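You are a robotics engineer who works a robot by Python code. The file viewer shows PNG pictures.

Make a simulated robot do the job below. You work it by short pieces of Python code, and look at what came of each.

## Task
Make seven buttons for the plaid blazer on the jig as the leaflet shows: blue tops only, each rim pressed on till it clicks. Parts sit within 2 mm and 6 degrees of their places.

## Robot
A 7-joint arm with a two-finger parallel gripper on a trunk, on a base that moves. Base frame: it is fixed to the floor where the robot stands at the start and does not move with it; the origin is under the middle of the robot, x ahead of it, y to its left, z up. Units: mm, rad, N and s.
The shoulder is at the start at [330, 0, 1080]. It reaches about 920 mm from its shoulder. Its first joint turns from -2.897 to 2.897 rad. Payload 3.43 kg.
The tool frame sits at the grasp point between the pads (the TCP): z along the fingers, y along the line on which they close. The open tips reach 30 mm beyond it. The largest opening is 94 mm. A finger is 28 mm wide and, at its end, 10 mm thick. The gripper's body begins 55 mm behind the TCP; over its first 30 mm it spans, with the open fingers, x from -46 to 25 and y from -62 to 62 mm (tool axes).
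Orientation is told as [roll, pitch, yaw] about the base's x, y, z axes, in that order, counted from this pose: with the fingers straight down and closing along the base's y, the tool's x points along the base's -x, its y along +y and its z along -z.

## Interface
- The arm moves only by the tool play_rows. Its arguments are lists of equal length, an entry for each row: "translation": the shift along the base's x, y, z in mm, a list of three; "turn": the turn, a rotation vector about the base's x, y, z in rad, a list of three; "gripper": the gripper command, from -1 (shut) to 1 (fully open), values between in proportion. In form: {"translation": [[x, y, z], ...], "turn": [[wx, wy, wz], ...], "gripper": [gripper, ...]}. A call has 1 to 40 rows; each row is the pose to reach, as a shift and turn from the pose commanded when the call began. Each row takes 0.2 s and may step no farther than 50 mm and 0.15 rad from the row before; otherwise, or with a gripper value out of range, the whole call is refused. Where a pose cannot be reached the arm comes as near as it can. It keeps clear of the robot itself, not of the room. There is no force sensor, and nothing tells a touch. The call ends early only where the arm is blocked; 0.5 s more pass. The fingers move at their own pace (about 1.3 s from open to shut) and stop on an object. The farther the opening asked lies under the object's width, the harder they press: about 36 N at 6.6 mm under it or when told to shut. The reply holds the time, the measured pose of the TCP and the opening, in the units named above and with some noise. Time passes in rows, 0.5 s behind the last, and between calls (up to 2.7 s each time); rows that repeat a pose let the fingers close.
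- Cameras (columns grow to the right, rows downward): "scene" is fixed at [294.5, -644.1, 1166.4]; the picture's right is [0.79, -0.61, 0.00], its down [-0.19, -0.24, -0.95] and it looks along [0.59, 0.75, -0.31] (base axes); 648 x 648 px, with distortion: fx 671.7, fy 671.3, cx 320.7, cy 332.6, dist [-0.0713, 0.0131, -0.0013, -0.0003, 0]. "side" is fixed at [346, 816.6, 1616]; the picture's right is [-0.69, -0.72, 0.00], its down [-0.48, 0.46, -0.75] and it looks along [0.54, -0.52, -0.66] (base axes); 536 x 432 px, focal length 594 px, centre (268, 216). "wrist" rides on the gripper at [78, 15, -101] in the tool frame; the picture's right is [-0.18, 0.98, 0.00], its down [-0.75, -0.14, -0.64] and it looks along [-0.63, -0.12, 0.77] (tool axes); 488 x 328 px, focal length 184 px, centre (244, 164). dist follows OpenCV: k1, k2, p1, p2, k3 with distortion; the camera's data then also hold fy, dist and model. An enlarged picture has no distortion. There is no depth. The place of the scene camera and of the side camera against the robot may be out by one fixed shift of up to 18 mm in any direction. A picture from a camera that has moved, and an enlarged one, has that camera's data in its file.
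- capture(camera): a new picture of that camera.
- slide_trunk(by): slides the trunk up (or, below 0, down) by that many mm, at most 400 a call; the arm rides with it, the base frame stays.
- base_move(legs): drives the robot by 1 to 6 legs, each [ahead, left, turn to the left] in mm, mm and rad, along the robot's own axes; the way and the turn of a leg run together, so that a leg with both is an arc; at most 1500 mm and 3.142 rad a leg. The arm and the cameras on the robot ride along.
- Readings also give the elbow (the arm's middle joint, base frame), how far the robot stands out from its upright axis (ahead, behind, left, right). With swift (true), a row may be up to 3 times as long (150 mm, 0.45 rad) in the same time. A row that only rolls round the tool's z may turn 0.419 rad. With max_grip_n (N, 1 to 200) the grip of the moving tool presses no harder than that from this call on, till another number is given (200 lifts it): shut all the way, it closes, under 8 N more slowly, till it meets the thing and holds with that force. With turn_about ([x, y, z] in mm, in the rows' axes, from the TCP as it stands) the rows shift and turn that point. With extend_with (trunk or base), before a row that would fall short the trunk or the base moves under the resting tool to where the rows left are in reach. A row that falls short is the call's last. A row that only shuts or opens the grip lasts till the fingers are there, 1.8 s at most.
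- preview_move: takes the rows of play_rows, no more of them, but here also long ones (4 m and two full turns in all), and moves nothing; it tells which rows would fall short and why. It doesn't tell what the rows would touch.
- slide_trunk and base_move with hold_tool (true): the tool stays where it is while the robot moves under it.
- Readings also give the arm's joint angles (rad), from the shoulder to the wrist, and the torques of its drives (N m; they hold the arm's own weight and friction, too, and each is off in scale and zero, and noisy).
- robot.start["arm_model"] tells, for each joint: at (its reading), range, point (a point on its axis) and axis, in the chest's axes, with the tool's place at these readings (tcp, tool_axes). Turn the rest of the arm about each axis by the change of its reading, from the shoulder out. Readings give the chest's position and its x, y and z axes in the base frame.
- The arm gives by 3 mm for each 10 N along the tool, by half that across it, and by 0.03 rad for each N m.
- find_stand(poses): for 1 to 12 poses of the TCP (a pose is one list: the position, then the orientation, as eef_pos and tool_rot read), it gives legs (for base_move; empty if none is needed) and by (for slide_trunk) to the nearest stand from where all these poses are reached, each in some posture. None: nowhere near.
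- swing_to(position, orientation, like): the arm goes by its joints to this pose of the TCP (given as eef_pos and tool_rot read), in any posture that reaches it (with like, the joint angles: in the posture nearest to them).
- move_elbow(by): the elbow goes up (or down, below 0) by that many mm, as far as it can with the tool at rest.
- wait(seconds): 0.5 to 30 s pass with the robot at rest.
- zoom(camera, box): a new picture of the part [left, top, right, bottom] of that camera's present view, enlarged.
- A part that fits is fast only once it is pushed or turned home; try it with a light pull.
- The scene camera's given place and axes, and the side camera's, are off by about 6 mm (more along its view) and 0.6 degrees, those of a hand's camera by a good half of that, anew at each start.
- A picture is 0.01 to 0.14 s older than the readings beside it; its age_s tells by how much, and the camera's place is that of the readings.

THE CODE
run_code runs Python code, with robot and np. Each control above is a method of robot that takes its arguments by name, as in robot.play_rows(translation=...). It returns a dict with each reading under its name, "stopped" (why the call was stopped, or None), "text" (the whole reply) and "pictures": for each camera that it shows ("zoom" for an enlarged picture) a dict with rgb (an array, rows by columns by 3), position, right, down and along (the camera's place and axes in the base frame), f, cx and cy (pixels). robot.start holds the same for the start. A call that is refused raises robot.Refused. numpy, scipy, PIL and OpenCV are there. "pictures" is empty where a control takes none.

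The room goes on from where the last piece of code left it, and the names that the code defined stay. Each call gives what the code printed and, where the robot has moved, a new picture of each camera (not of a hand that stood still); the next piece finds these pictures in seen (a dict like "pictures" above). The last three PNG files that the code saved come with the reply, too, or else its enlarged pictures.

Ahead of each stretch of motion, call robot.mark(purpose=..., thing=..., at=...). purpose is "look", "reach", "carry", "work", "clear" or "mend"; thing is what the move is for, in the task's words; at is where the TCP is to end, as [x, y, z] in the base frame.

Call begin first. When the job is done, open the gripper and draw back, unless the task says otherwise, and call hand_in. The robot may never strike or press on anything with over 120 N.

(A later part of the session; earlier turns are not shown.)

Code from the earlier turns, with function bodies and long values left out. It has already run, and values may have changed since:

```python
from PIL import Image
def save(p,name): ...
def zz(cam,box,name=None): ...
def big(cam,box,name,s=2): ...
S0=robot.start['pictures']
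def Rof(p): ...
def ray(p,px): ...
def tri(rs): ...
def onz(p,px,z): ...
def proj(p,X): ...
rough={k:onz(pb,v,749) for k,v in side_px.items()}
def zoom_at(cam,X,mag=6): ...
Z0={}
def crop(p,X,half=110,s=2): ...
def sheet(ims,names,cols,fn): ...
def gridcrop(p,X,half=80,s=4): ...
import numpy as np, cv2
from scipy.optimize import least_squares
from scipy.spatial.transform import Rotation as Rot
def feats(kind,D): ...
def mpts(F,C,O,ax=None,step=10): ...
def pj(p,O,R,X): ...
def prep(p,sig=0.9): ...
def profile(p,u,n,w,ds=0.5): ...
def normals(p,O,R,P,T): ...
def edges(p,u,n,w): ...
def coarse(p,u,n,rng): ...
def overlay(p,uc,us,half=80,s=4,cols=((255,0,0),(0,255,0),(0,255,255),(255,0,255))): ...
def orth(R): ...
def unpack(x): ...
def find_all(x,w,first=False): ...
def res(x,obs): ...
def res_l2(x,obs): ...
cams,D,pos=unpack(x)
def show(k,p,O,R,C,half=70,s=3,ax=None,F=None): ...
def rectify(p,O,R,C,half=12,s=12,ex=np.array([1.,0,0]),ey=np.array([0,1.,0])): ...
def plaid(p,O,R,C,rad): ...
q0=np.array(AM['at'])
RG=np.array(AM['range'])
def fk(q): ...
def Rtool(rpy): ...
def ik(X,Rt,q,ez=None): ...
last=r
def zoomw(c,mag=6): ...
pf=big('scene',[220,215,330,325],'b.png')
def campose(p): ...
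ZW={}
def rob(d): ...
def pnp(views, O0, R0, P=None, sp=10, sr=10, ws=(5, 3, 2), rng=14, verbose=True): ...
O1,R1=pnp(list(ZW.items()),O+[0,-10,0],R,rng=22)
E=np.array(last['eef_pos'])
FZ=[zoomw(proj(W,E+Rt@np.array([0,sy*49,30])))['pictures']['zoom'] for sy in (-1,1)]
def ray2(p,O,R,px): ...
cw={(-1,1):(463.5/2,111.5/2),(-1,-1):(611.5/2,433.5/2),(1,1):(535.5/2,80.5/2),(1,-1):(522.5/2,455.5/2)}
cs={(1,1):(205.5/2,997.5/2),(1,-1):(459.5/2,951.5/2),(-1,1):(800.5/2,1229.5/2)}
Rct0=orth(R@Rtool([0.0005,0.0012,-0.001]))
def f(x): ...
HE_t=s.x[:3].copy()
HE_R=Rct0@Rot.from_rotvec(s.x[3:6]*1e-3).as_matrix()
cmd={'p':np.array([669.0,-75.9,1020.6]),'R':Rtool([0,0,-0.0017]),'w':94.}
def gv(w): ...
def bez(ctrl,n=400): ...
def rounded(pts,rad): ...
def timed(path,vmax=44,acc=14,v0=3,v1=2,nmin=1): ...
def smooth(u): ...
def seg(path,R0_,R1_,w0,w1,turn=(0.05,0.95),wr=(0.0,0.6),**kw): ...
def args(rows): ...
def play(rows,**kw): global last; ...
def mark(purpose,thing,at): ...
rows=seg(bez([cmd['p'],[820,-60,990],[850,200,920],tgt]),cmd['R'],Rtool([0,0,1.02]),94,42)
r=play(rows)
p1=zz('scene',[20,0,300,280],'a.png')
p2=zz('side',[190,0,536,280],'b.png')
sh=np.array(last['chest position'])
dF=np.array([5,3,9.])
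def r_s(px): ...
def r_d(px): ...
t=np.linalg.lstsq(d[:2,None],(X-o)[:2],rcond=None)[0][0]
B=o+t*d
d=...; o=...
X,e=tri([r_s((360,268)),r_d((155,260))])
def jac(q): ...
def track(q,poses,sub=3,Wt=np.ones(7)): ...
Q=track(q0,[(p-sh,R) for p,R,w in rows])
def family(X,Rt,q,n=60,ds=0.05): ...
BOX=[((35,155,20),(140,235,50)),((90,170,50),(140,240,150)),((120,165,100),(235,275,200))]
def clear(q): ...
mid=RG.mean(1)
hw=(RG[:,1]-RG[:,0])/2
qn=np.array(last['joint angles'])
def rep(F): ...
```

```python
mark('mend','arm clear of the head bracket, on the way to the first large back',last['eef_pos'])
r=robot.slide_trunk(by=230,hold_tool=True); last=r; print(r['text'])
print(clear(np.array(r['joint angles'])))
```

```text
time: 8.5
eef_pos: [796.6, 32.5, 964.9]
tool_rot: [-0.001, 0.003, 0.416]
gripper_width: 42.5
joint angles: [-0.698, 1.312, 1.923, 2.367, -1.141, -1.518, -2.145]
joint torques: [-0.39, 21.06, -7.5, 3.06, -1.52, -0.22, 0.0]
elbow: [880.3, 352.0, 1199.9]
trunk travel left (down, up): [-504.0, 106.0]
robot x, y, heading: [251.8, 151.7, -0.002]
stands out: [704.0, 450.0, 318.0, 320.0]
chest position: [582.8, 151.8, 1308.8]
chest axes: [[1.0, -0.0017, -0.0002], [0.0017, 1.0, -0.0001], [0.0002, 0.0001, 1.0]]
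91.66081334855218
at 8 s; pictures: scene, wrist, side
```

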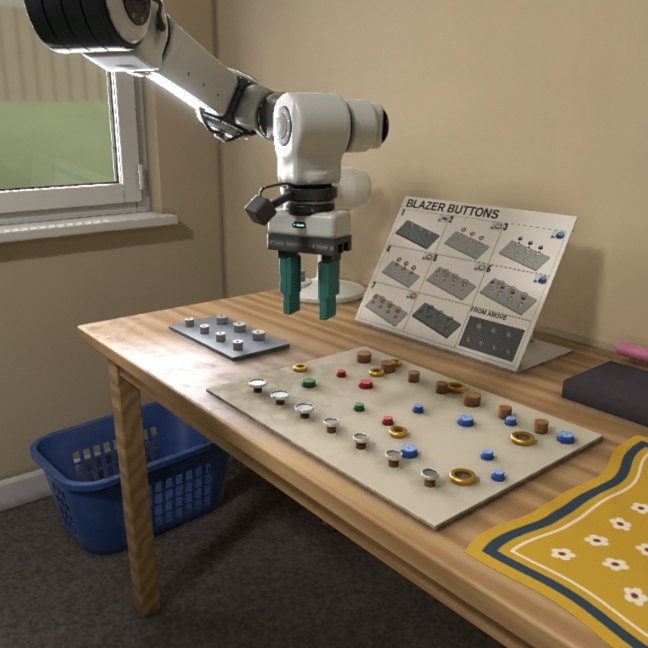

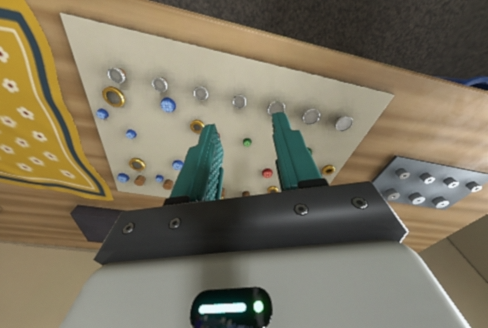

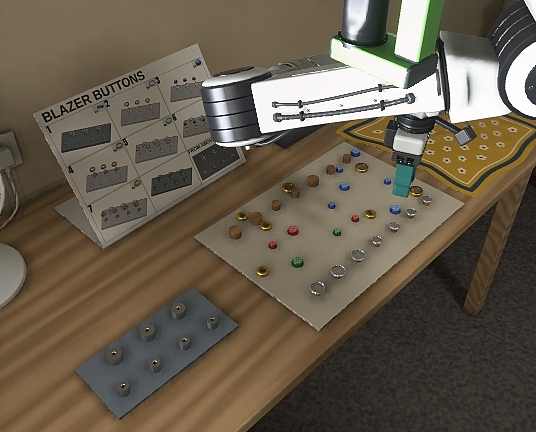

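```python
W=seen['wrist']; O,R=campose(W)
def predict_cam(p):
    O,R=campose(p); return O,R
im=cv2.resize(np.asarray(W['rgb']).astype(np.uint8),None,fx=3,fy=3,interpolation=cv2.INTER_CUBIC)
Og=O+[-2.4,-7.2,-7.4]
for k in pos:
    u=pj(W,Og,R,pos[k])*3; cv2.circle(im,(int(u[0]),int(u[1])),3,(255,0,0),-1); cv2.putText(im,k,(int(u[0])+5,int(u[1])),0,0.4,(255,0,0),1)
Image.fromarray(im).save('a.png')
ST=[dict(rd=LOG0 if False else None,W=None)][:0]
ST.append(dict(cam=(O1,R1),rep=(np.array([590.3,-59.2,1120.4]),orth(Rof(ZW['BS4']))),eef=E.copy(),rot=[0.001,0.003,-0.001],views=list(ZW.items())))
ks=['BS4','BS3','BS2','BS1','BL2','BL1','RL3','TL1','TS2','TS3','RL2','TL3','PS4','PS3','PS2','PS1','PL3','PL2','PL1']
V=[(k,zoomw(pj(W,Og,R,pos[k]))['pictures']['zoom']) for k in ks]
O2,R2=pnp(V,Og,R,rng=18)
print(O2-O)
ST.append(dict(cam=(O2,R2),rep=(O,R),eef=np.array(last['eef_pos']),rot=last['tool_rot'],views=V))
def toolpose(O,R):
    Rt=R.T@HE_R; return O-Rt@HE_t,Rt
for s_ in ST:
    p,Rt=toolpose(*s_['cam']); print(p.round(2),(p-s_['eef']).round(2),(Rot.from_matrix(Rt@Rtool(s_['rot']).T).as_rotvec()*1e3).round(1))
Hc=lambda X: HE_R@(np.array(X,float)-HE_t)
def pjt(p,X):
    Y=(np.asarray(X,float)-HE_t)@HE_R.T; return np.stack([p['f']*Y[...,0]/Y[...,2]+p['cx'],p['f']*Y[...,1]/Y[...,2]+p['cy']],-1)
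FZ2=zoomw(pjt(W,[0,0,30]),5)['pictures']['zoom']
im=cv2.resize(np.asarray(FZ2['rgb']).astype(np.uint8),None,fx=3,fy=3,interpolation=cv2.INTER_CUBIC)
for sy in (-1,1):
    for sx in (-1,1):
        u=pjt(FZ2,[13.74*sx,sy*(42.5/2+0.85),30])*3; cv2.circle(im,(int(u[0]),int(u[1])),2,(255,0,0),-1); print(sy,sx,u)
Image.fromarray(im).save('b.png')
```

```text
pnp [ 1.15  1.81 -1.7  -0.33  4.07  0.35] cost/pt 0.092
[-1.25396359 -5.39317978 -9.0953313 ]
[ 663.85  -79.07 1012.45] [-5.25 -3.27 -8.25] [-0.5  5.2  0.1]
[793.24  31.48 955.99] [-3.36 -1.02 -8.91] [-2.1  6.9  2.3]
-1 -1 [400.22702011 754.95612608]
-1 1 [265.45253041 334.51028525]
1 -1 [1161.66458891  637.00726922]
1 1 [1117.86055694  185.70231905]
at 8 s; pictures: a.png, b.png
```

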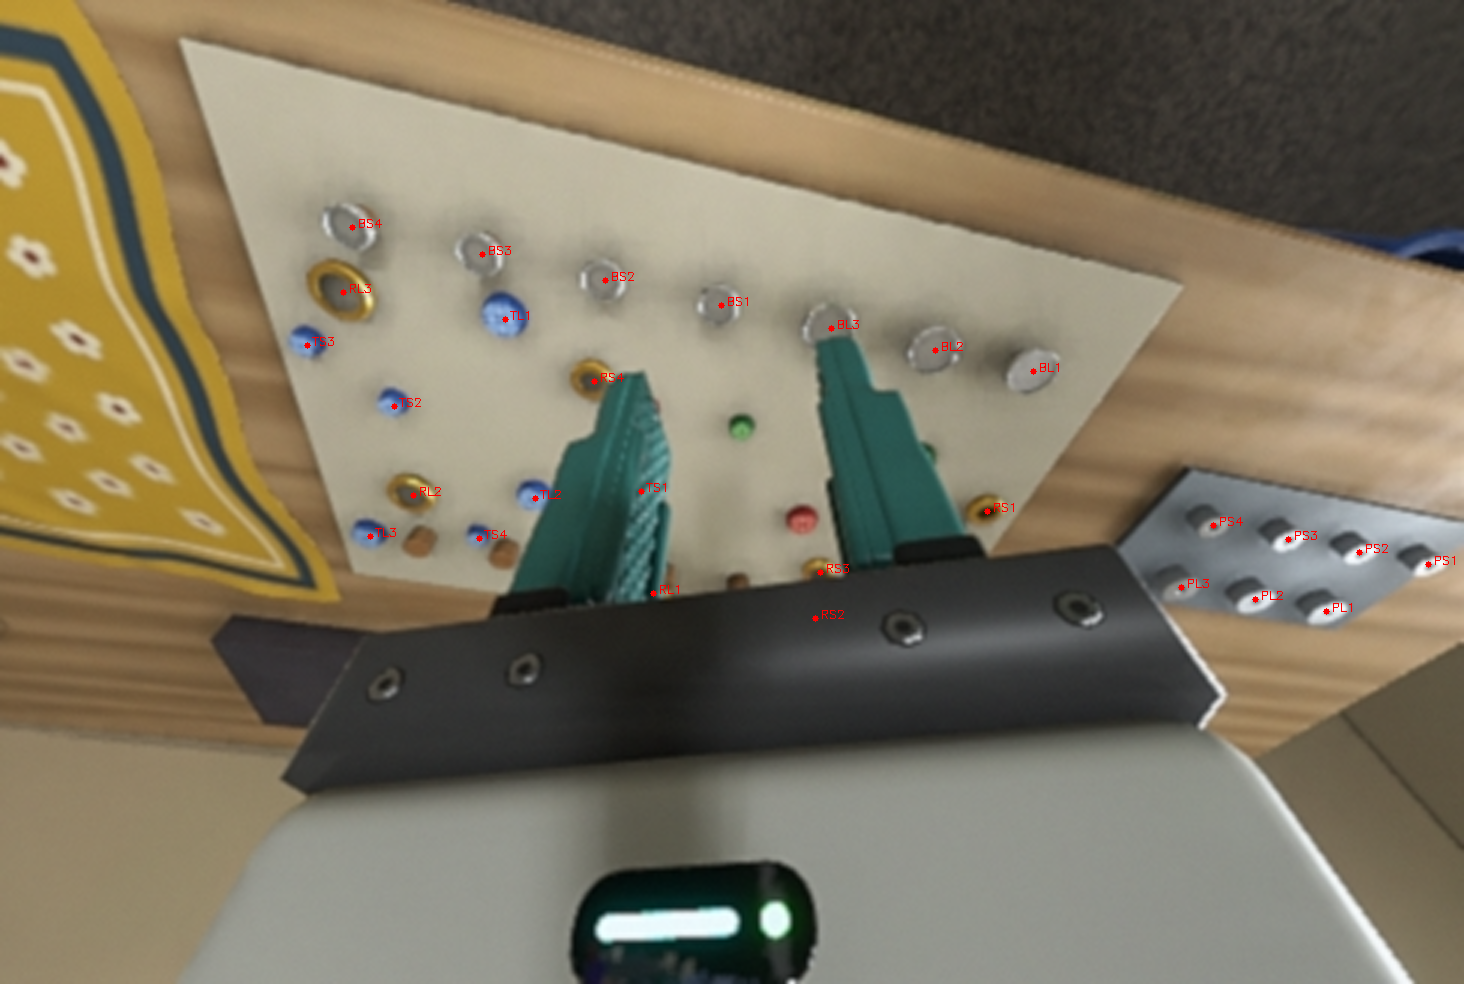

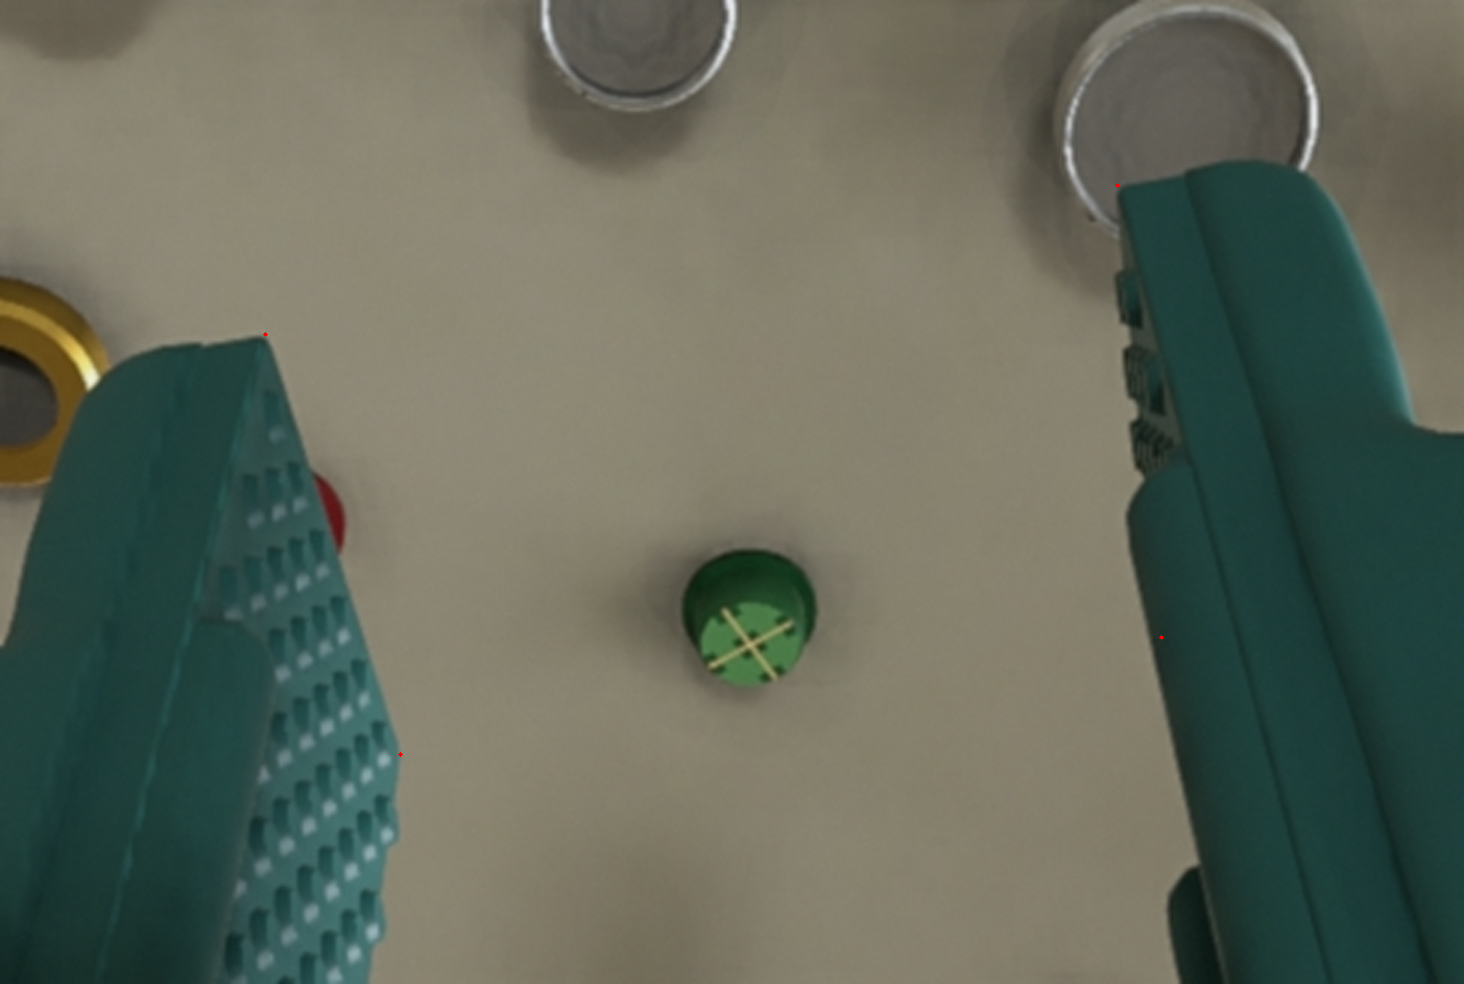

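```python
cmd['p']=np.array([796.8,32.8,964.9]); cmd['R']=Rtool([-0.001,0.003,0.416]); cmd['w']=42
tgt=np.array([830.3,218.,828.])
rows=seg(bez([cmd['p'],[825,70,880],[835,200,880],tgt]),cmd['R'],Rtool([0,0,1.02]),42,42)
print(len(rows)); print(robot.preview_move(**args(rows))['text'])
mark('reach','first large button back',tgt)
r=play(rows); print(r['elbow'],clear(np.array(r['joint angles'])))
```

```text
9
every row is in reach
t 10.8 rows 9 eef [829.0, 219.2, 825.8] err [-1.3  1.2 -2.2] rot err [-2.  3. -0.] w 42.5 stopped None q [-1.297, 1.311, 2.278, 2.072, -0.953, -1.129, -2.033] trunk [-504.0, 106.0]
[707.1, 483.2, 1191.6] 71.10630897569149
at 11 s; pictures: scene, wrist, side
```

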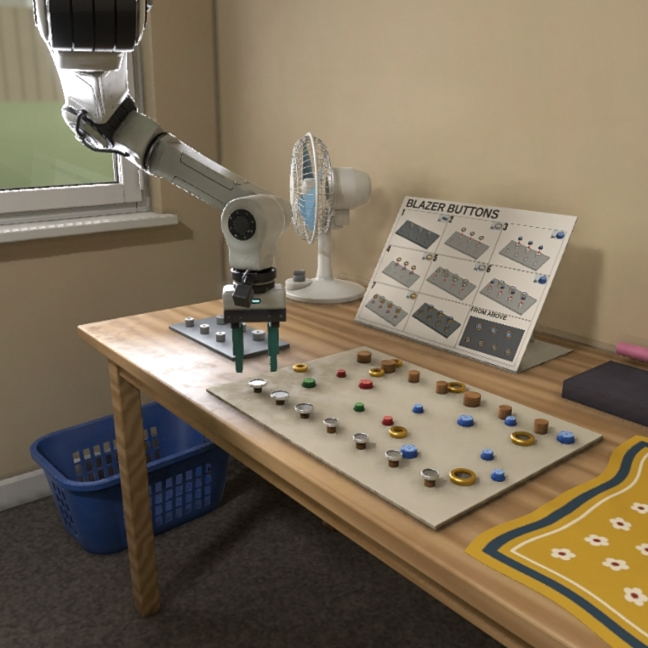

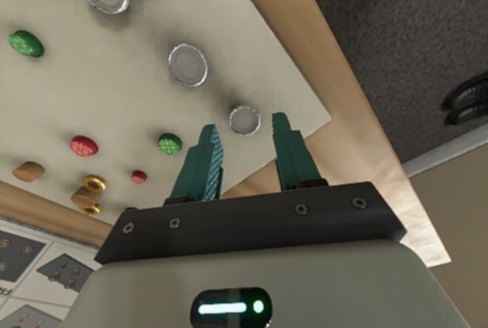

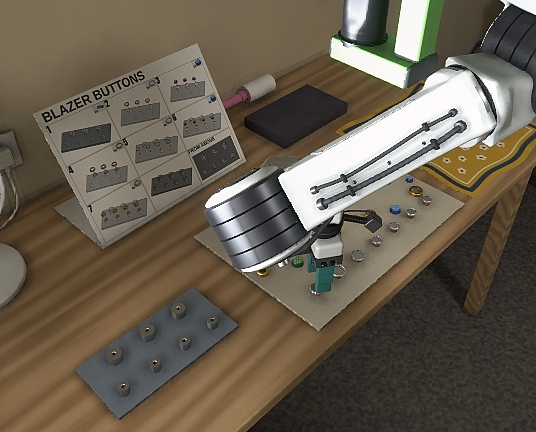

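```python
def fit_obj(k,views,C0,free=(0,1,2),tilt=False,ws=(6,3,2),rng=12,F=None,mask=None,sp=5,verbose=True):
    # views: list of (pic,O,R). fits centre (and tilt)
    F=F or feats(k,D); x=np.zeros(5)
    def geo(x): return C0+x[:3],np.array([x[3]*1e-2,x[4]*1e-2,1.])
    idx=list(free)+([3,4] if tilt else [])
    for it,w in enumerate(ws):
        C,ax=geo(x); ob=[]
        for p,O,R in views:
            X,T,I=mpts(F,C,O,ax,step=6); u,n=normals(p,O,R,X,T)
            m=np.ones(len(X),bool) if mask is None else mask(O,X)
            if it==0 and rng: u=u+coarse(p,u[m],n[m],rng)
            e,wt=edges(p,u,n,w); ob.append((p,O,R,e,n,wt*m))
        def f(v):
            y=np.zeros(5); y[idx]=v; C,ax=geo(y); r=[]
            for p,O,R,e,n,wt in ob:
                X,T,I=mpts(F,C,O,ax,step=6); d=((pj(p,O,R,X)-e)*n).sum(1)
                r.append(wt*0.5*(rob(d/0.5) if it else rob(d/3)))
            return np.concatenate(r+[v/sp])
        s=least_squares(f,x[idx]); x[idx]=s.x
    C,ax=geo(x)
    if verbose: print(k,'fit',C.round(2),'shift',x[:3].round(2),'tilt deg',(np.degrees(x[3:]*1e-2)).round(1) if tilt else '','cost/pt',round(s.cost/len(s.fun),3))
    return (C,ax/np.linalg.norm(ax)) if tilt else C
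zT=pos['TL1'][2]
for k,k2 in (('G1','TLg'),('G2','TSg'),('Rd1','TLr'),('Rd2','TSr'),('Rd3','TSr2')):
    C0=np.r_[rough[k][:2]+[-5.5,3],zT]
    pos[k2]=fit_obj(k2,[(Z0[k][c],*cams[c]) for c in cams],C0,free=(0,1),rng=14)
W=seen['wrist']
def guess_cam(rd,off=np.array([-3.4,-1,-9.5])):
    Rt=Rtool(rd['tool_rot']); return np.array(rd['eef_pos'])+off+Rt@HE_t, HE_R@Rt.T
Og,Rg=guess_cam(last)
ks=['BL1','BL2','BL3','TLg','TSg','TLr','TSr','RS3']
V=[(k,zoomw(pj(W,Og,Rg,pos[k]),4 if k in('BL2','BL3','TSg') else 6)['pictures']['zoom']) for k in ks]
O3,R3=pnp(V,Og,Rg,rng=24)
ST.append(dict(cam=(O3,R3),rep=campose(W),eef=np.array(last['eef_pos']),rot=last['tool_rot'],views=V))
for s_ in ST:
    p,Rt=toolpose(*s_['cam']); print(p.round(2),(p-s_['eef']).round(2),(Rot.from_matrix(Rt@Rtool(s_['rot']).T).as_rotvec()*1e3).round(1))
sheet([show(k,p,O3,R3,pos[k],130,1.7) for k,p in V],ks,4,'a.png')
ps=zoom_at('scene',pos['BL1']+[0,0,20])
tp,Rt=toolpose(O3,R3)
cor=np.array([[13.74*sx,sy*(42.5/2+0.85),z] for sx in (-1,1) for sy in (-1,1) for z in (30,20,10)])
Image.fromarray(overlay(ps,pj(ps,*cams['scene'],pos['BL1']+[0,0,20]),[pj(ps,*cams['scene'],tp+cor@Rt.T*1.008),pj(ps,*cams['scene'],mpts(feats('BL1',D),pos['BL1'],cams['scene'][0])[0])],150,4)).save('b.png')
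```

```text
TLg fit [908.15 188.84 756.36] shift [-0.19  1.05  0.  ] tilt deg  cost/pt 0.058
TSg fit [910.62  63.79 756.36] shift [0.72 0.57 0.  ] tilt deg  cost/pt 0.039
TLr fit [979.86 127.79 756.36] shift [-0.89  0.69  0.  ] tilt deg  cost/pt 0.054
TSr fit [978.65 190.27 756.36] shift [ 0.95 -1.2   0.  ] tilt deg  cost/pt 0.046
TSr2 fit [911.86   1.41 756.36] shift [-0.96  1.02  0.  ] tilt deg  cost/pt 0.065
pnp [ 0.19  1.01  0.55 -6.06  3.52  0.05] cost/pt 0.123
[ 663.85  -79.07 1012.45] [-5.25 -3.27 -8.25] [-0.5  5.2  0.1]
[793.24  31.48 955.99] [-3.36 -1.02 -8.91] [-2.1  6.9  2.3]
[825.43 218.6  816.32] [-3.57 -0.6  -9.48] [-6.1  3.5  0. ]
at 11 s; pictures: a.png, b.png
```

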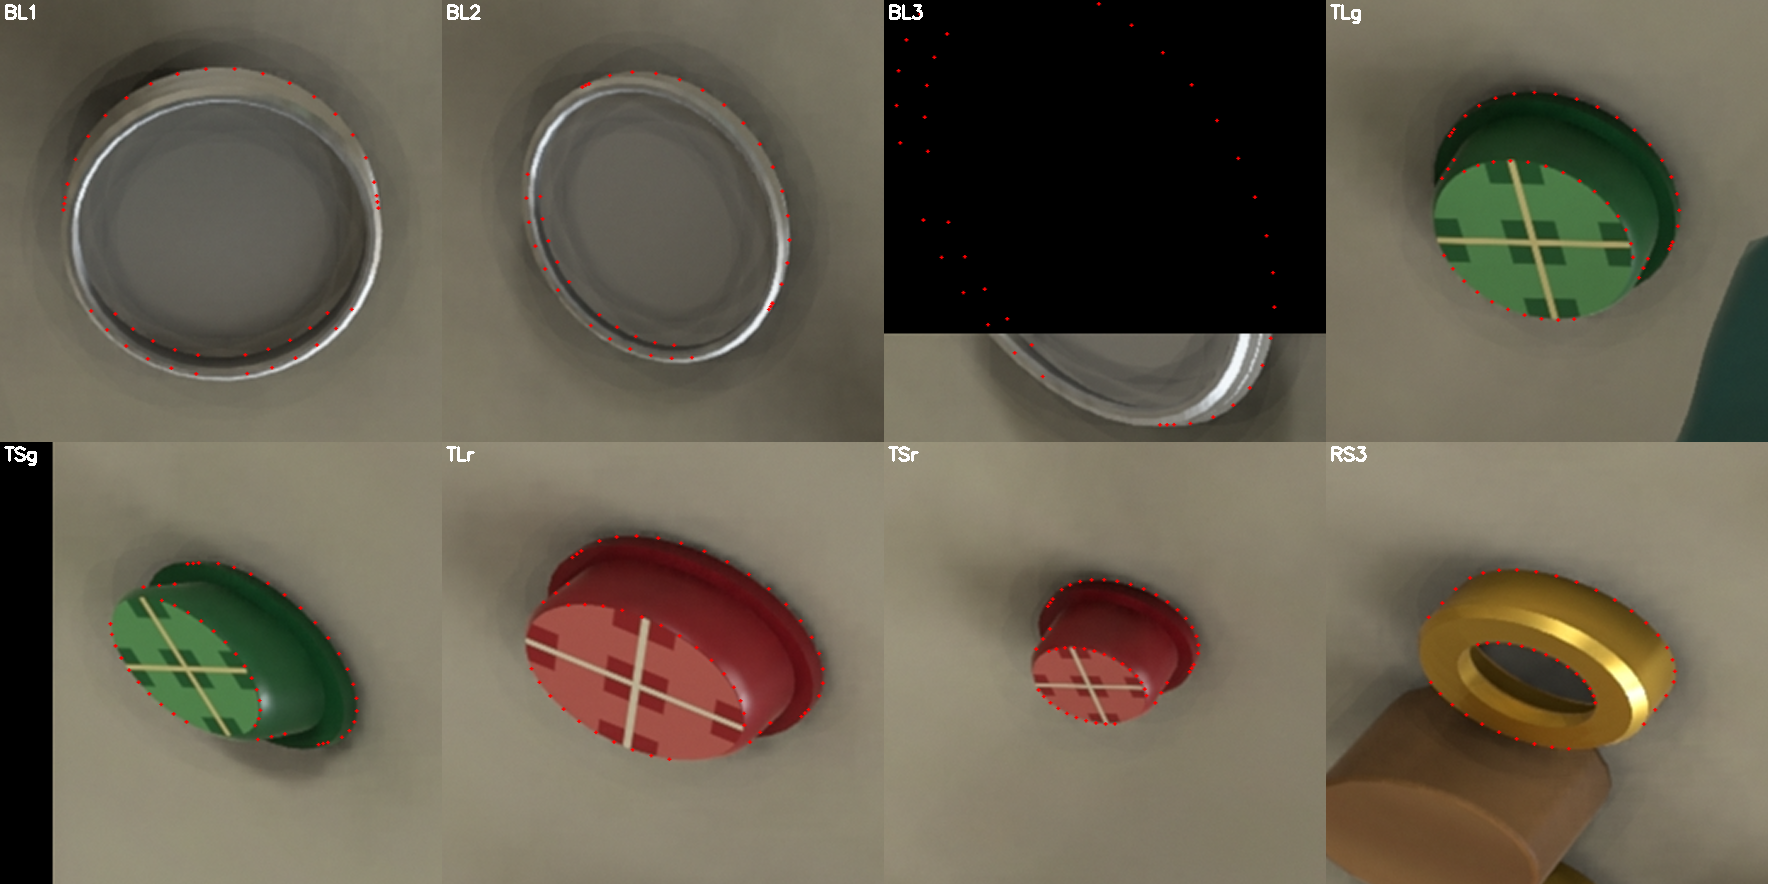

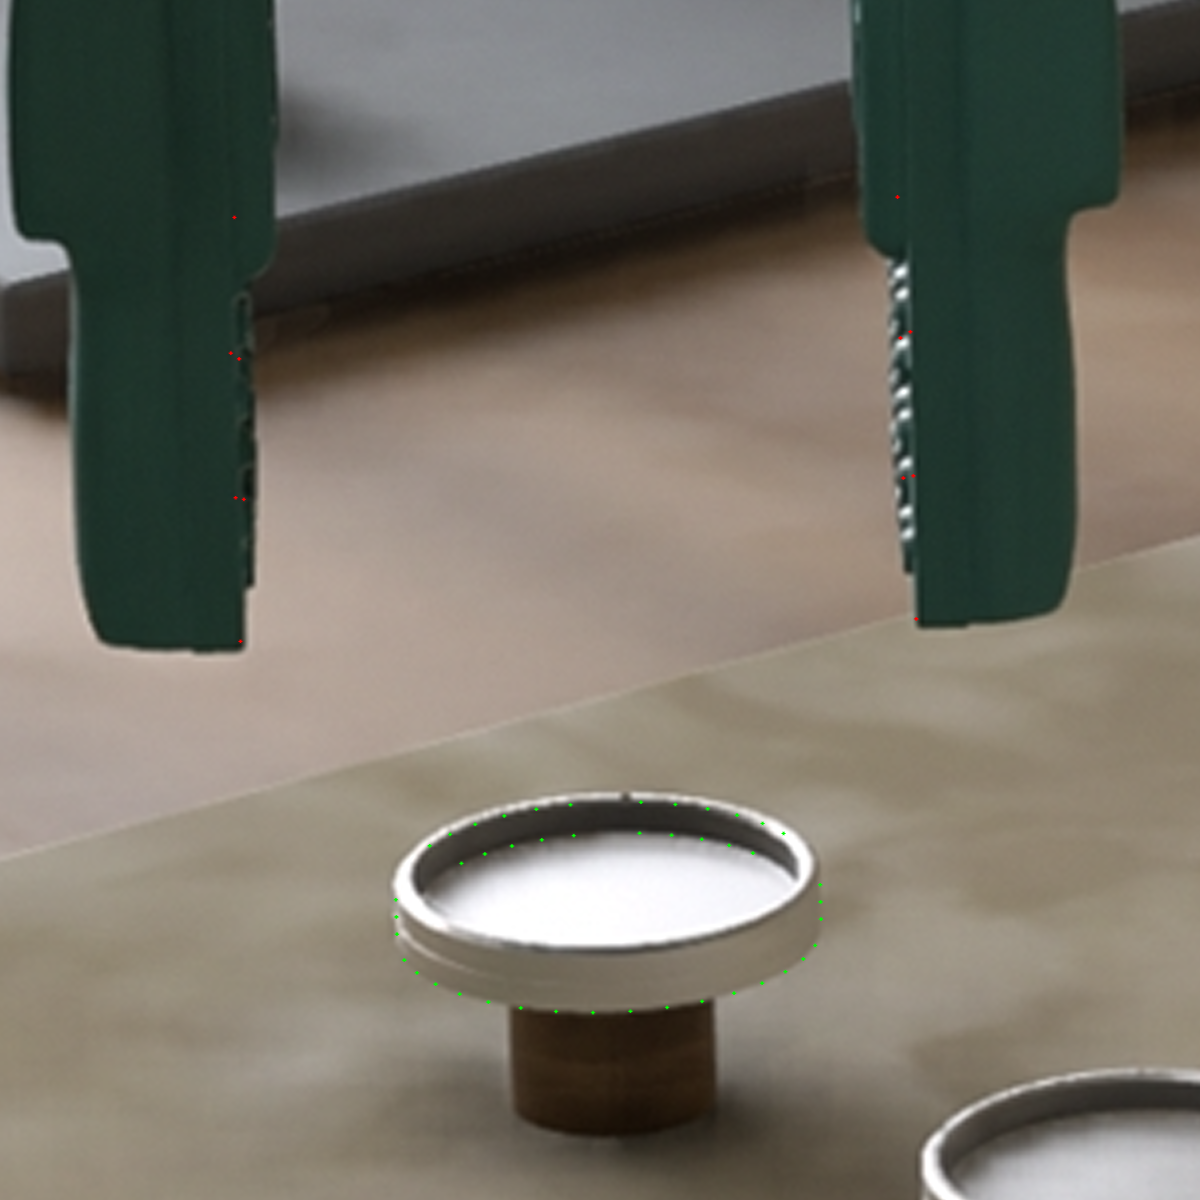

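```python
uc=pj(ps,*cams['scene'],pos['BL1']+[0,0,20])
wobs=[(FZ[(sy+1)//2],94.1,sy,sx,px) for (sy,sx),px in cw.items()]+[(FZ2,42.5,-1,1,(265.5/3,336.5/3)),(FZ2,42.5,-1,-1,(401.5/3,755.5/3)),(FZ2,42.5,1,1,(1118.5/3,188.5/3))]
sobs=[(0,pf,94.1,sy,sx,px) for (sy,sx),px in cs.items()]+[(2,ps,42.5,1,1,uc+(np.array([245.5,652.5])-600)/4),(2,ps,42.5,-1,1,uc+(np.array([918.5,628.5])-600)/4)]
cF=np.array([900,200,760.])
def F2G(x,X): return cF+x[8:11]+(np.asarray(X)-cF)@Rot.from_rotvec([0,0,x[11]*1e-3]).as_matrix().T/(1+x[12]*1e-3)
def f(x):
    Rct=Rct0@Rot.from_rotvec(x[3:6]*1e-3).as_matrix(); r=[]; sc=1+x[12]*1e-3; Rz=Rot.from_rotvec([0,0,x[11]*1e-3]).as_matrix()
    for p,w,sy,sx,px in wobs:
        Xc=Rct@(np.array([sx*x[7],sy*(w/2+x[6]),30])-x[:3])
        r+=[(p['f']*Xc[0]/Xc[2]+p['cx']-px[0])/0.7,(p['f']*Xc[1]/Xc[2]+p['cy']-px[1])/0.7]
    for i,p,w,sy,sx,px in sobs:
        Xc=Rct@(np.array([sx*x[7],sy*(w/2+x[6]),30])-x[:3]); O,R=ST[i]['cam']
        r+=list((pj(p,*cams['scene'],O+R.T@Xc*sc)-px)/(3 if i==0 else 0.7))
    for s_ in ST:
        O,R=s_['cam']; Rt=Rz@R.T@Rct; p=F2G(x,O)-Rt@x[:3]
        r+=list((p-s_['eef'])/0.5)+list(Rot.from_matrix(Rt@Rtool(s_['rot']).T).as_rotvec()*1e3/1.0)
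    return np.r_[r,(x[7]-14)/0.3,(x[12]-8)/0.7]
s=least_squares(f,[76.8,12.7,-100,0,0,0,0.85,13.8,3,1,9,0,8]); print(s.x.round(2)); print(s.fun.round(1))
xc=s.x.copy()
```

```text
[  75.98   12.71 -100.45    0.87   -2.     -0.73    0.86   13.67    2.67
    0.22   11.08   -1.07    8.18]
[ 1.5  0.1 -1.1  0.5 -0.5 -0.3  0.4  0.3  0.3 -0.5 -0.8 -0.1 -0.4 -1.
  1.  -0.7  0.8 -0.4  1.6  0.1 -1.  -0.6 -0.2 -0.1 -1.  -1.3 -0.1 -0.6
 -1.2 -0.8  0.9  1.5 -0.5  0.4  1.   1.5  0.1 -0.2  0.6 -0.6  0.1 -0.8
 -1.1  0.3]
at 11 s; pictures: none, as the robot has not moved
```

```python
sc_=1+xc[12]*1e-3; Rz=Rot.from_rotvec([0,0,xc[11]*1e-3]).as_matrix()
posF=dict(pos); camsF=dict(cams); DF=dict(D)
pos={k:F2G(xc,v) for k,v in posF.items()}
cams={c:(F2G(xc,O),R@Rz.T) for c,(O,R) in camsF.items()}
D={k:float(v/sc_) for k,v in DF.items()}
for s_ in ST: s_['cam']=(F2G(xc,s_['cam'][0]),s_['cam'][1]@Rz.T)
HE_t=xc[:3].copy(); HE_R=Rct0@Rot.from_rotvec(xc[3:6]*1e-3).as_matrix()
print({k:round(v,2) for k,v in D.items()})
for k in pos: print(k,pos[k].round(2))
def zoom_at(cam,X,mag=6):
    P=S0[cam]; O,R=cams[cam]; Y=R@(np.asarray(X)-O); Xr=np.array(P['position'])+Rof(P).T@Y
    c=proj(P,Xr); h,w=P['rgb'].shape[:2]; bw,bh=w/mag,h/mag
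    l=min(max(c[0]-bw/2,0),w-bw); t=min(max(c[1]-bh/2,0),h-bh)
    return robot.zoom(camera=cam,box=[float(l),float(t),float(l+bw),float(t+bh)])['pictures']['zoom']
tp,Rt=toolpose(*ST[-1]['cam']); print('tcp',tp.round(2),'tilt',(Rot.from_matrix(Rt@Rtool([0,0,1.02]).T).as_rotvec()*1e3).round(1))
tip=tp+Rt@[0,0,30]; want=pos['BL1']-[0,0,5.0]; d=want-tip; print('delta',d.round(2))
def descend(d,w=None,R=None,vmax=12,acc=5,v1=1.5):
    p0=cmd['p']; h=abs(d[2])
    path=bez([p0,p0+[d[0],d[1],d[2]*0.2],p0+[d[0],d[1],d[2]*0.35],p0+[d[0],d[1],d[2]*0.6],p0+d])
    return seg(path,cmd['R'],cmd['R'] if R is None else R,cmd['w'],cmd['w'] if w is None else w,turn=(0,0.6),vmax=vmax,acc=acc,v0=2,v1=v1)
rows=descend(d)
mark('reach','first large button back',rows[-1][0])
rows+= [(rows[-1][0],rows[-1][1],0)]
r=play(rows,max_grip_n=12)
ps=zoom_at('scene',pos['BL1']); pw=zoomw(pjt(W,[0,0,27]),5)['pictures']['zoom']
def up(p,s=2): return cv2.resize(np.asarray(p['rgb']).astype(np.uint8),None,fx=s,fy=s,interpolation=cv2.INTER_CUBIC)
Image.fromarray(crop(ps,pos['BL1']+[-3,0,-5],120,4)).save('a.png'); Image.fromarray(up(pw)).save('b.png')
```

```text
{'dr': 3.49, 'P_r': 9.45, 'P_hole': 3.76, 'B_r': 10.66, 'B_h': 3.96, 'B_ri': 9.3, 'B_d': 1.89, 'T_r': 7.06, 'T_f': 8.63, 'T_p': 6.32, 'T_p2': 6.41, 'T_h': 9.37, 'R_r': 12.71, 'R_i': 7.56, 'R_t': 11.5, 'R_h': 7.39}
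TL1 [871.46 -83.07 767.47]
TL2 [1003.32  -65.73  767.47]
TL3 [1070.73 -187.54  767.47]
TS1 [979.38   6.54 767.47]
TS2 [ 945.59 -152.57  767.47]
TS3 [ 913.85 -195.25  767.47]
TS4 [1053.79 -107.16  767.47]
RL1 [1089.93   30.57  765.49]
RL2 [1021.98 -151.28  765.49]
RL3 [ 877.63 -169.88  765.49]
RS1 [941.87 256.03 765.49]
RS2 [1091.51  174.27  765.49]
RS3 [1032.86  158.49  765.49]
RS4 [900.98 -32.   765.49]
BL1 [830.22 218.49 773.79]
BL2 [831.37 156.51 773.79]
BL3 [832.54  94.47 773.79]
BS1 [833.7   32.55 773.79]
BS2 [834.85 -29.47 773.79]
BS3 [835.99 -91.44 773.79]
BS4 [ 837.14 -153.34  773.79]
PS1 [905.88 604.99 776.01]
PS2 [907.05 541.08 776.01]
PS3 [908.28 477.02 776.01]
PS4 [909.47 413.09 776.01]
PL1 [970.27 580.22 776.01]
PL2 [971.59 510.27 776.01]
PL3 [972.89 440.32 776.01]
TLg [910.74 189.14 767.47]
TSg [913.05  65.1  767.47]
TLr [981.8  128.51 767.47]
TSr [980.67 190.48 767.47]
TSr2 [914.22   3.22 767.47]
tcp [829.05 219.08 826.11] tilt [-2.2  3.4 -0.8]
delta [  1.28  -0.53 -27.32]
t 13.5 rows 6 eef [831.8, 218.6, 801.6] err [0.2 1.1 0.9] rot err [-4.  6. -3.] w 28.1 stopped None q [-1.288, 1.264, 2.302, 2.005, -0.925, -1.107, -2.012] trunk [-504.0, 106.0]
at 14 s; pictures: scene, wrist, side, a.png, b.png
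```

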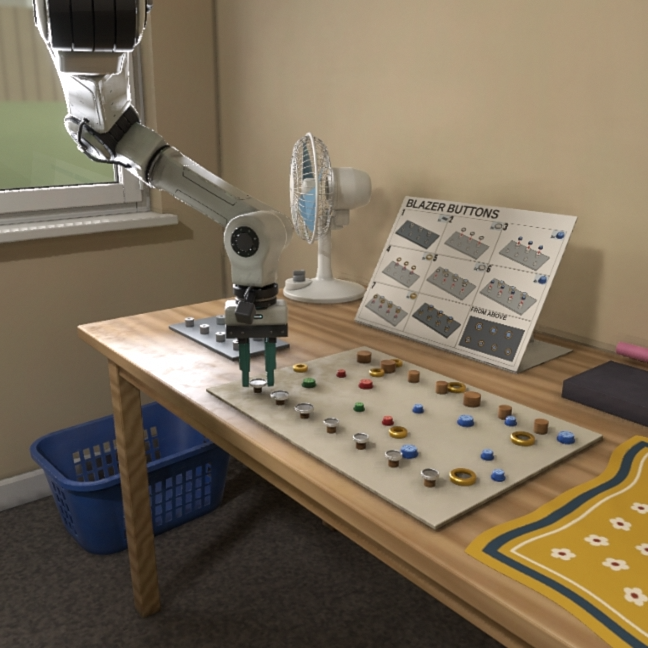

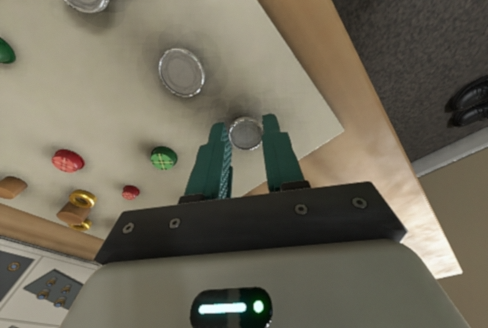

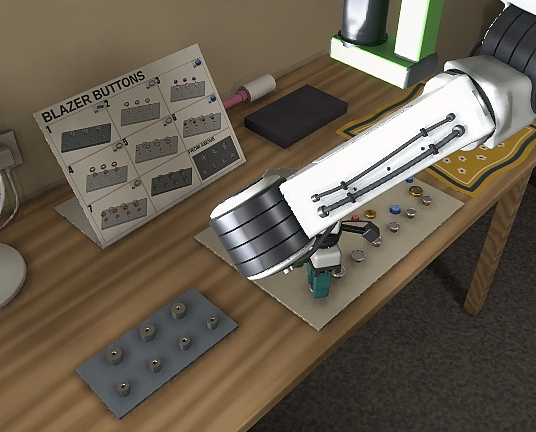

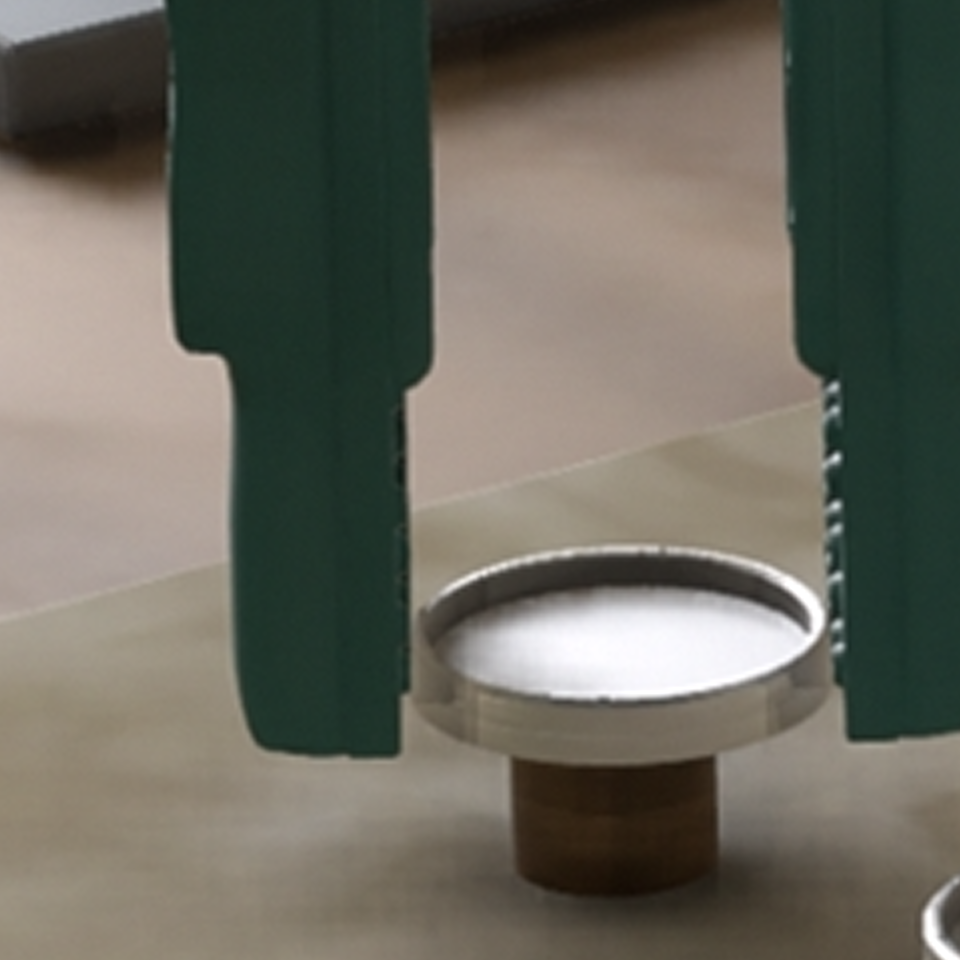

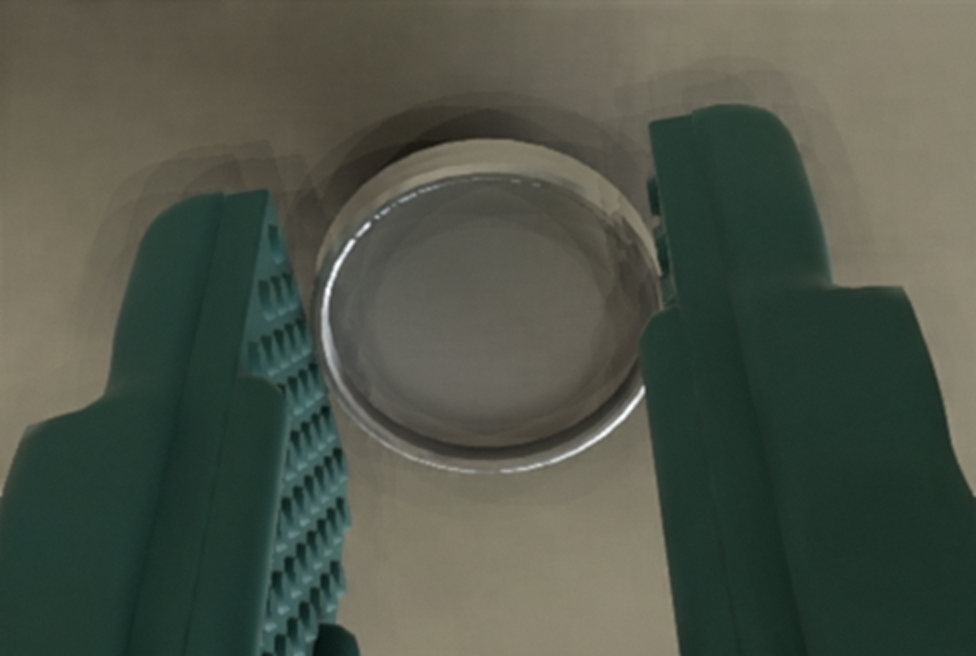

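```python
def boxes(w,m=0.6):
    B=[((-46,-66,-130),(26,66,-53))]
    for sy in (-1,1):
        for (y0,y1,z0,z1) in ((w/2-m,w/2+12+m,0,30+m),(w/2-2.2-m,w/2+16+m,-55,5+m)):
            ys=sorted((sy*y0,sy*y1)); B.append(((-14-m,ys[0],z0),(14+m,ys[1],z1)))
    return B
def visible(O,X,tp,Rt,w):
    o=Rt.T@(O-tp); x=(np.atleast_2d(X)-tp)@Rt; d=x-o; vis=np.ones(len(x),bool)
    for lo,hi in boxes(w):
        with np.errstate(divide='ignore',invalid='ignore'):
            t0=(np.array(lo)-o)/d; t1=(np.array(hi)-o)/d
        tn=np.minimum(t0,t1).max(1); tf=np.maximum(t0,t1).min(1)
        vis&=~((tn<tf)&(tf>0)&(tn<1.08))
    return vis
GONE=set(); HELD=None
def guess_cam(rd):
    Rt=Rtool(rd['tool_rot']); return np.array(rd['eef_pos'])+Rt@HE_t, HE_R@Rt.T
def localize(extra=(),nmax=9,skip=(),dbg=None):
    Og,Rg=guess_cam(last); tp,Rt=toolpose(Og,Rg); w=last['gripper_width']; cand=[]
    for k in pos:
        if k in GONE or k in skip: continue
        X=mpts(feats(k,D),pos[k],Og)[0]
        if ((X-Og)@Rg[2]).min()<30: continue
        u=pj(W,Og,Rg,X)
        if u.min()<4 or u[:,0].max()>484 or u[:,1].max()>324: continue
        if visible(Og,X,tp,Rt,w).mean()<0.95: continue
        cand.append((np.linalg.norm(pos[k]-Og)+(60 if k[0]=='B' else 0),k,u))
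    cand.sort(key=lambda a:a[0]); V=[]
    for _,k,u in cand[:nmax]:
        ext=u.max(0)-u.min(0); mag=min(6,488/(ext[0]+12),328/(ext[1]+12))
        V.append((k,zoomw((u.max(0)+u.min(0))/2,mag)['pictures']['zoom']))
    O,R=pnp(V,Og,Rg,sp=0.7,sr=1.5,rng=12,verbose=False); tp2,Rt2=toolpose(O,R)
    print('loc',[k for k,_ in V],'tcp',tp2.round(2),'vs reading',(tp2-tp).round(2),'vs cmd',(tp2-cmd['p']).round(2),'rot vs cmd',(Rot.from_matrix(Rt2@cmd['R'].T).as_rotvec()*1e3).round(1))
    if dbg: sheet([show(k,p,O,R,pos[k],130,1.5) for k,p in V],[k for k,_ in V],5,dbg)
    ST.append(dict(cam=(O,R),eef=np.array(last['eef_pos']),rot=last['tool_rot'],cmd=dict(cmd),rep=campose(V[0][1]) if V else None))
    return O,R,tp2,Rt2
O,R,tp,Rt=localize(skip=['BL1'])
print('back in tool',(Rt.T@(pos['BL1']-tp)).round(2))
for s_ in ST: print((toolpose(*s_['cam'])[1].T@(s_['rep'][0]-toolpose(*s_['cam'])[0])).round(2))
Image.fromarray(show('BL1',pw,O,R,pos['BL1'],130,4)).save('a.png')
```

```text
loc ['TLg', 'BL2', 'TSr', 'TLr', 'RS3'] tcp [831.08 218.35 800.96] vs reading [-0.72 -0.25 -0.64] vs cmd [-0.49  0.88  0.28] rot vs cmd [-1.8  5.3 -2.7]
back in tool [ 0.22  0.7  27.18]
[ 78.51  17.14 -99.6 ]
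[  77.04   16.96 -100.87]
[ 75.46  15.79 -99.69]
[  76.2    16.53 -100.35]
at 14 s; pictures: a.png
```

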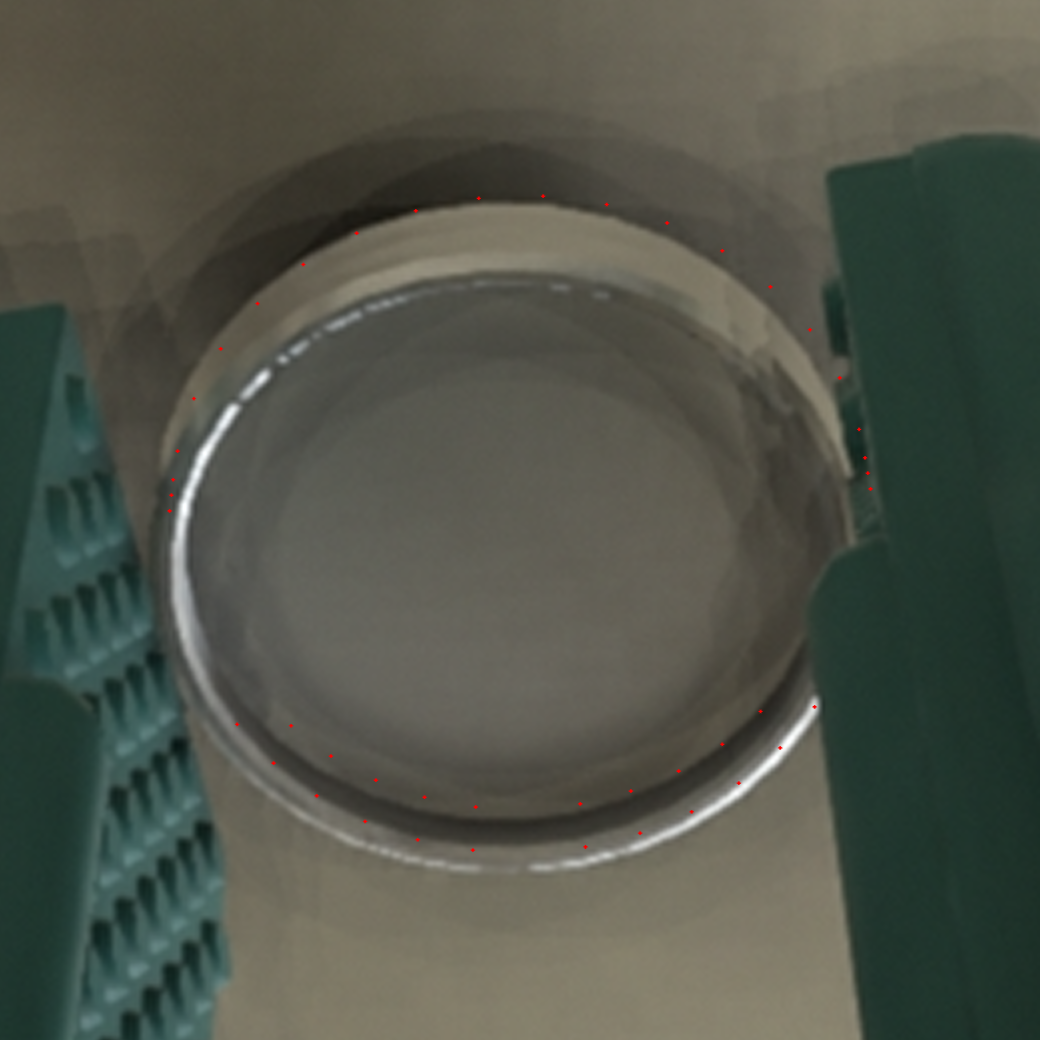

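```python
def transit(p1,R1,w1,up0=20,zc=None,up1=14,wr=0.0,vmax=44,acc=13,out=0):
    p0=cmd['p'].copy(); p1=np.array(p1,float)
    zc=zc or max(p0[2]+up0+25,p1[2]+up1+15)
    a=np.r_[p0[:2],zc]; b=np.r_[p1[:2],zc]; L=np.linalg.norm(b-a)
    path=rounded([p0,a,b,p1],[(zc-p0[2]-up0,min(90,L/2)),(min(90,L/2),max(zc-p1[2]-4,1))])
    s=np.r_[0,np.cumsum(np.linalg.norm(np.diff(path,axis=0),axis=1))]; Lp=s[-1]
    g=np.linspace(0,Lp,800)
    v=np.minimum.reduce([np.full_like(g,vmax),np.sqrt(9+2*6*np.minimum(g,up0)+2*acc*np.maximum(g-up0,0)),np.sqrt(4+2*4*np.minimum(Lp-g,15)+2*acc*np.maximum(Lp-g-15,0))])
    t=np.r_[0,np.cumsum(np.diff(g)/(0.5*(v[1:]+v[:-1])))]; n=int(np.ceil(t[-1]))
    rv=Rot.from_matrix(R1@cmd['R'].T).as_rotvec(); t0=np.interp(up0,g,t)/t[-1]
    while True:
        tt=np.arange(1,n+1)/n; al=smooth((tt-t0)/(0.92-t0))
        if np.abs(np.diff(np.r_[0,al])).max()*np.linalg.norm(rv)<0.145: break
        n+=1
    si=np.interp(tt*t[-1],t,g); P=np.stack([np.interp(si,s,path[:,j]) for j in range(3)],1)
    return [(P[i],Rot.from_rotvec(rv*al[i]).as_matrix()@cmd['R'],w1 if si[i]>=wr else cmd['w']) for i in range(n)]
RB=np.array([0.002,-0.0045,0.002])   # bias of my command against the reached turn
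def Rc(yaw): return Rot.from_rotvec(RB).as_matrix()@Rtool([0,0,yaw])
GONE.add('BL1')
tgt=pos['PL1']+[0,0,14+4+27.2]
rows=transit(tgt,Rc(1.05),0)
print(np.array([p for p,R,w in rows]).round()); print(robot.preview_move(**args(rows))['text'])
mark('carry','first large button back to its post on the jig',tgt)
r=play(rows); print(r['elbow'],clear(np.array(r['joint angles'])))
ps=zoom_at('scene',pos['PL1']+[0,0,8]); pw=zoomw(pjt(W,[0,0,33]),4)['pictures']['zoom']
Image.fromarray(crop(ps,pos['PL1']+[0,0,0],110,4)).save('a.png'); Image.fromarray(up(pw)).save('b.png')
```

```text
[[832. 217. 806.]
 [832. 217. 817.]
 [834. 223. 833.]
 [843. 247. 845.]
 [857. 284. 850.]
 [872. 323. 850.]
 [887. 362. 850.]
 [902. 401. 850.]
 [916. 440. 850.]
 [931. 478. 850.]
 [946. 517. 850.]
 [958. 549. 846.]
 [966. 570. 840.]
 [970. 579. 832.]
 [970. 580. 825.]
 [970. 580. 821.]]
every row is in reach
t 17.2 rows 16 eef [969.0, 581.6, 820.1] err [-1.3  1.4 -1.1] rot err [-4. -1. -0.] w 28.0 stopped None q [-1.342, 1.279, 2.011, 0.855, -1.634, -1.047, -0.614] trunk [-504.0, 106.0]
[698.3, 485.8, 1188.1] 71.83578626528744
at 17 s; pictures: scene, wrist, side, a.png, b.png
```

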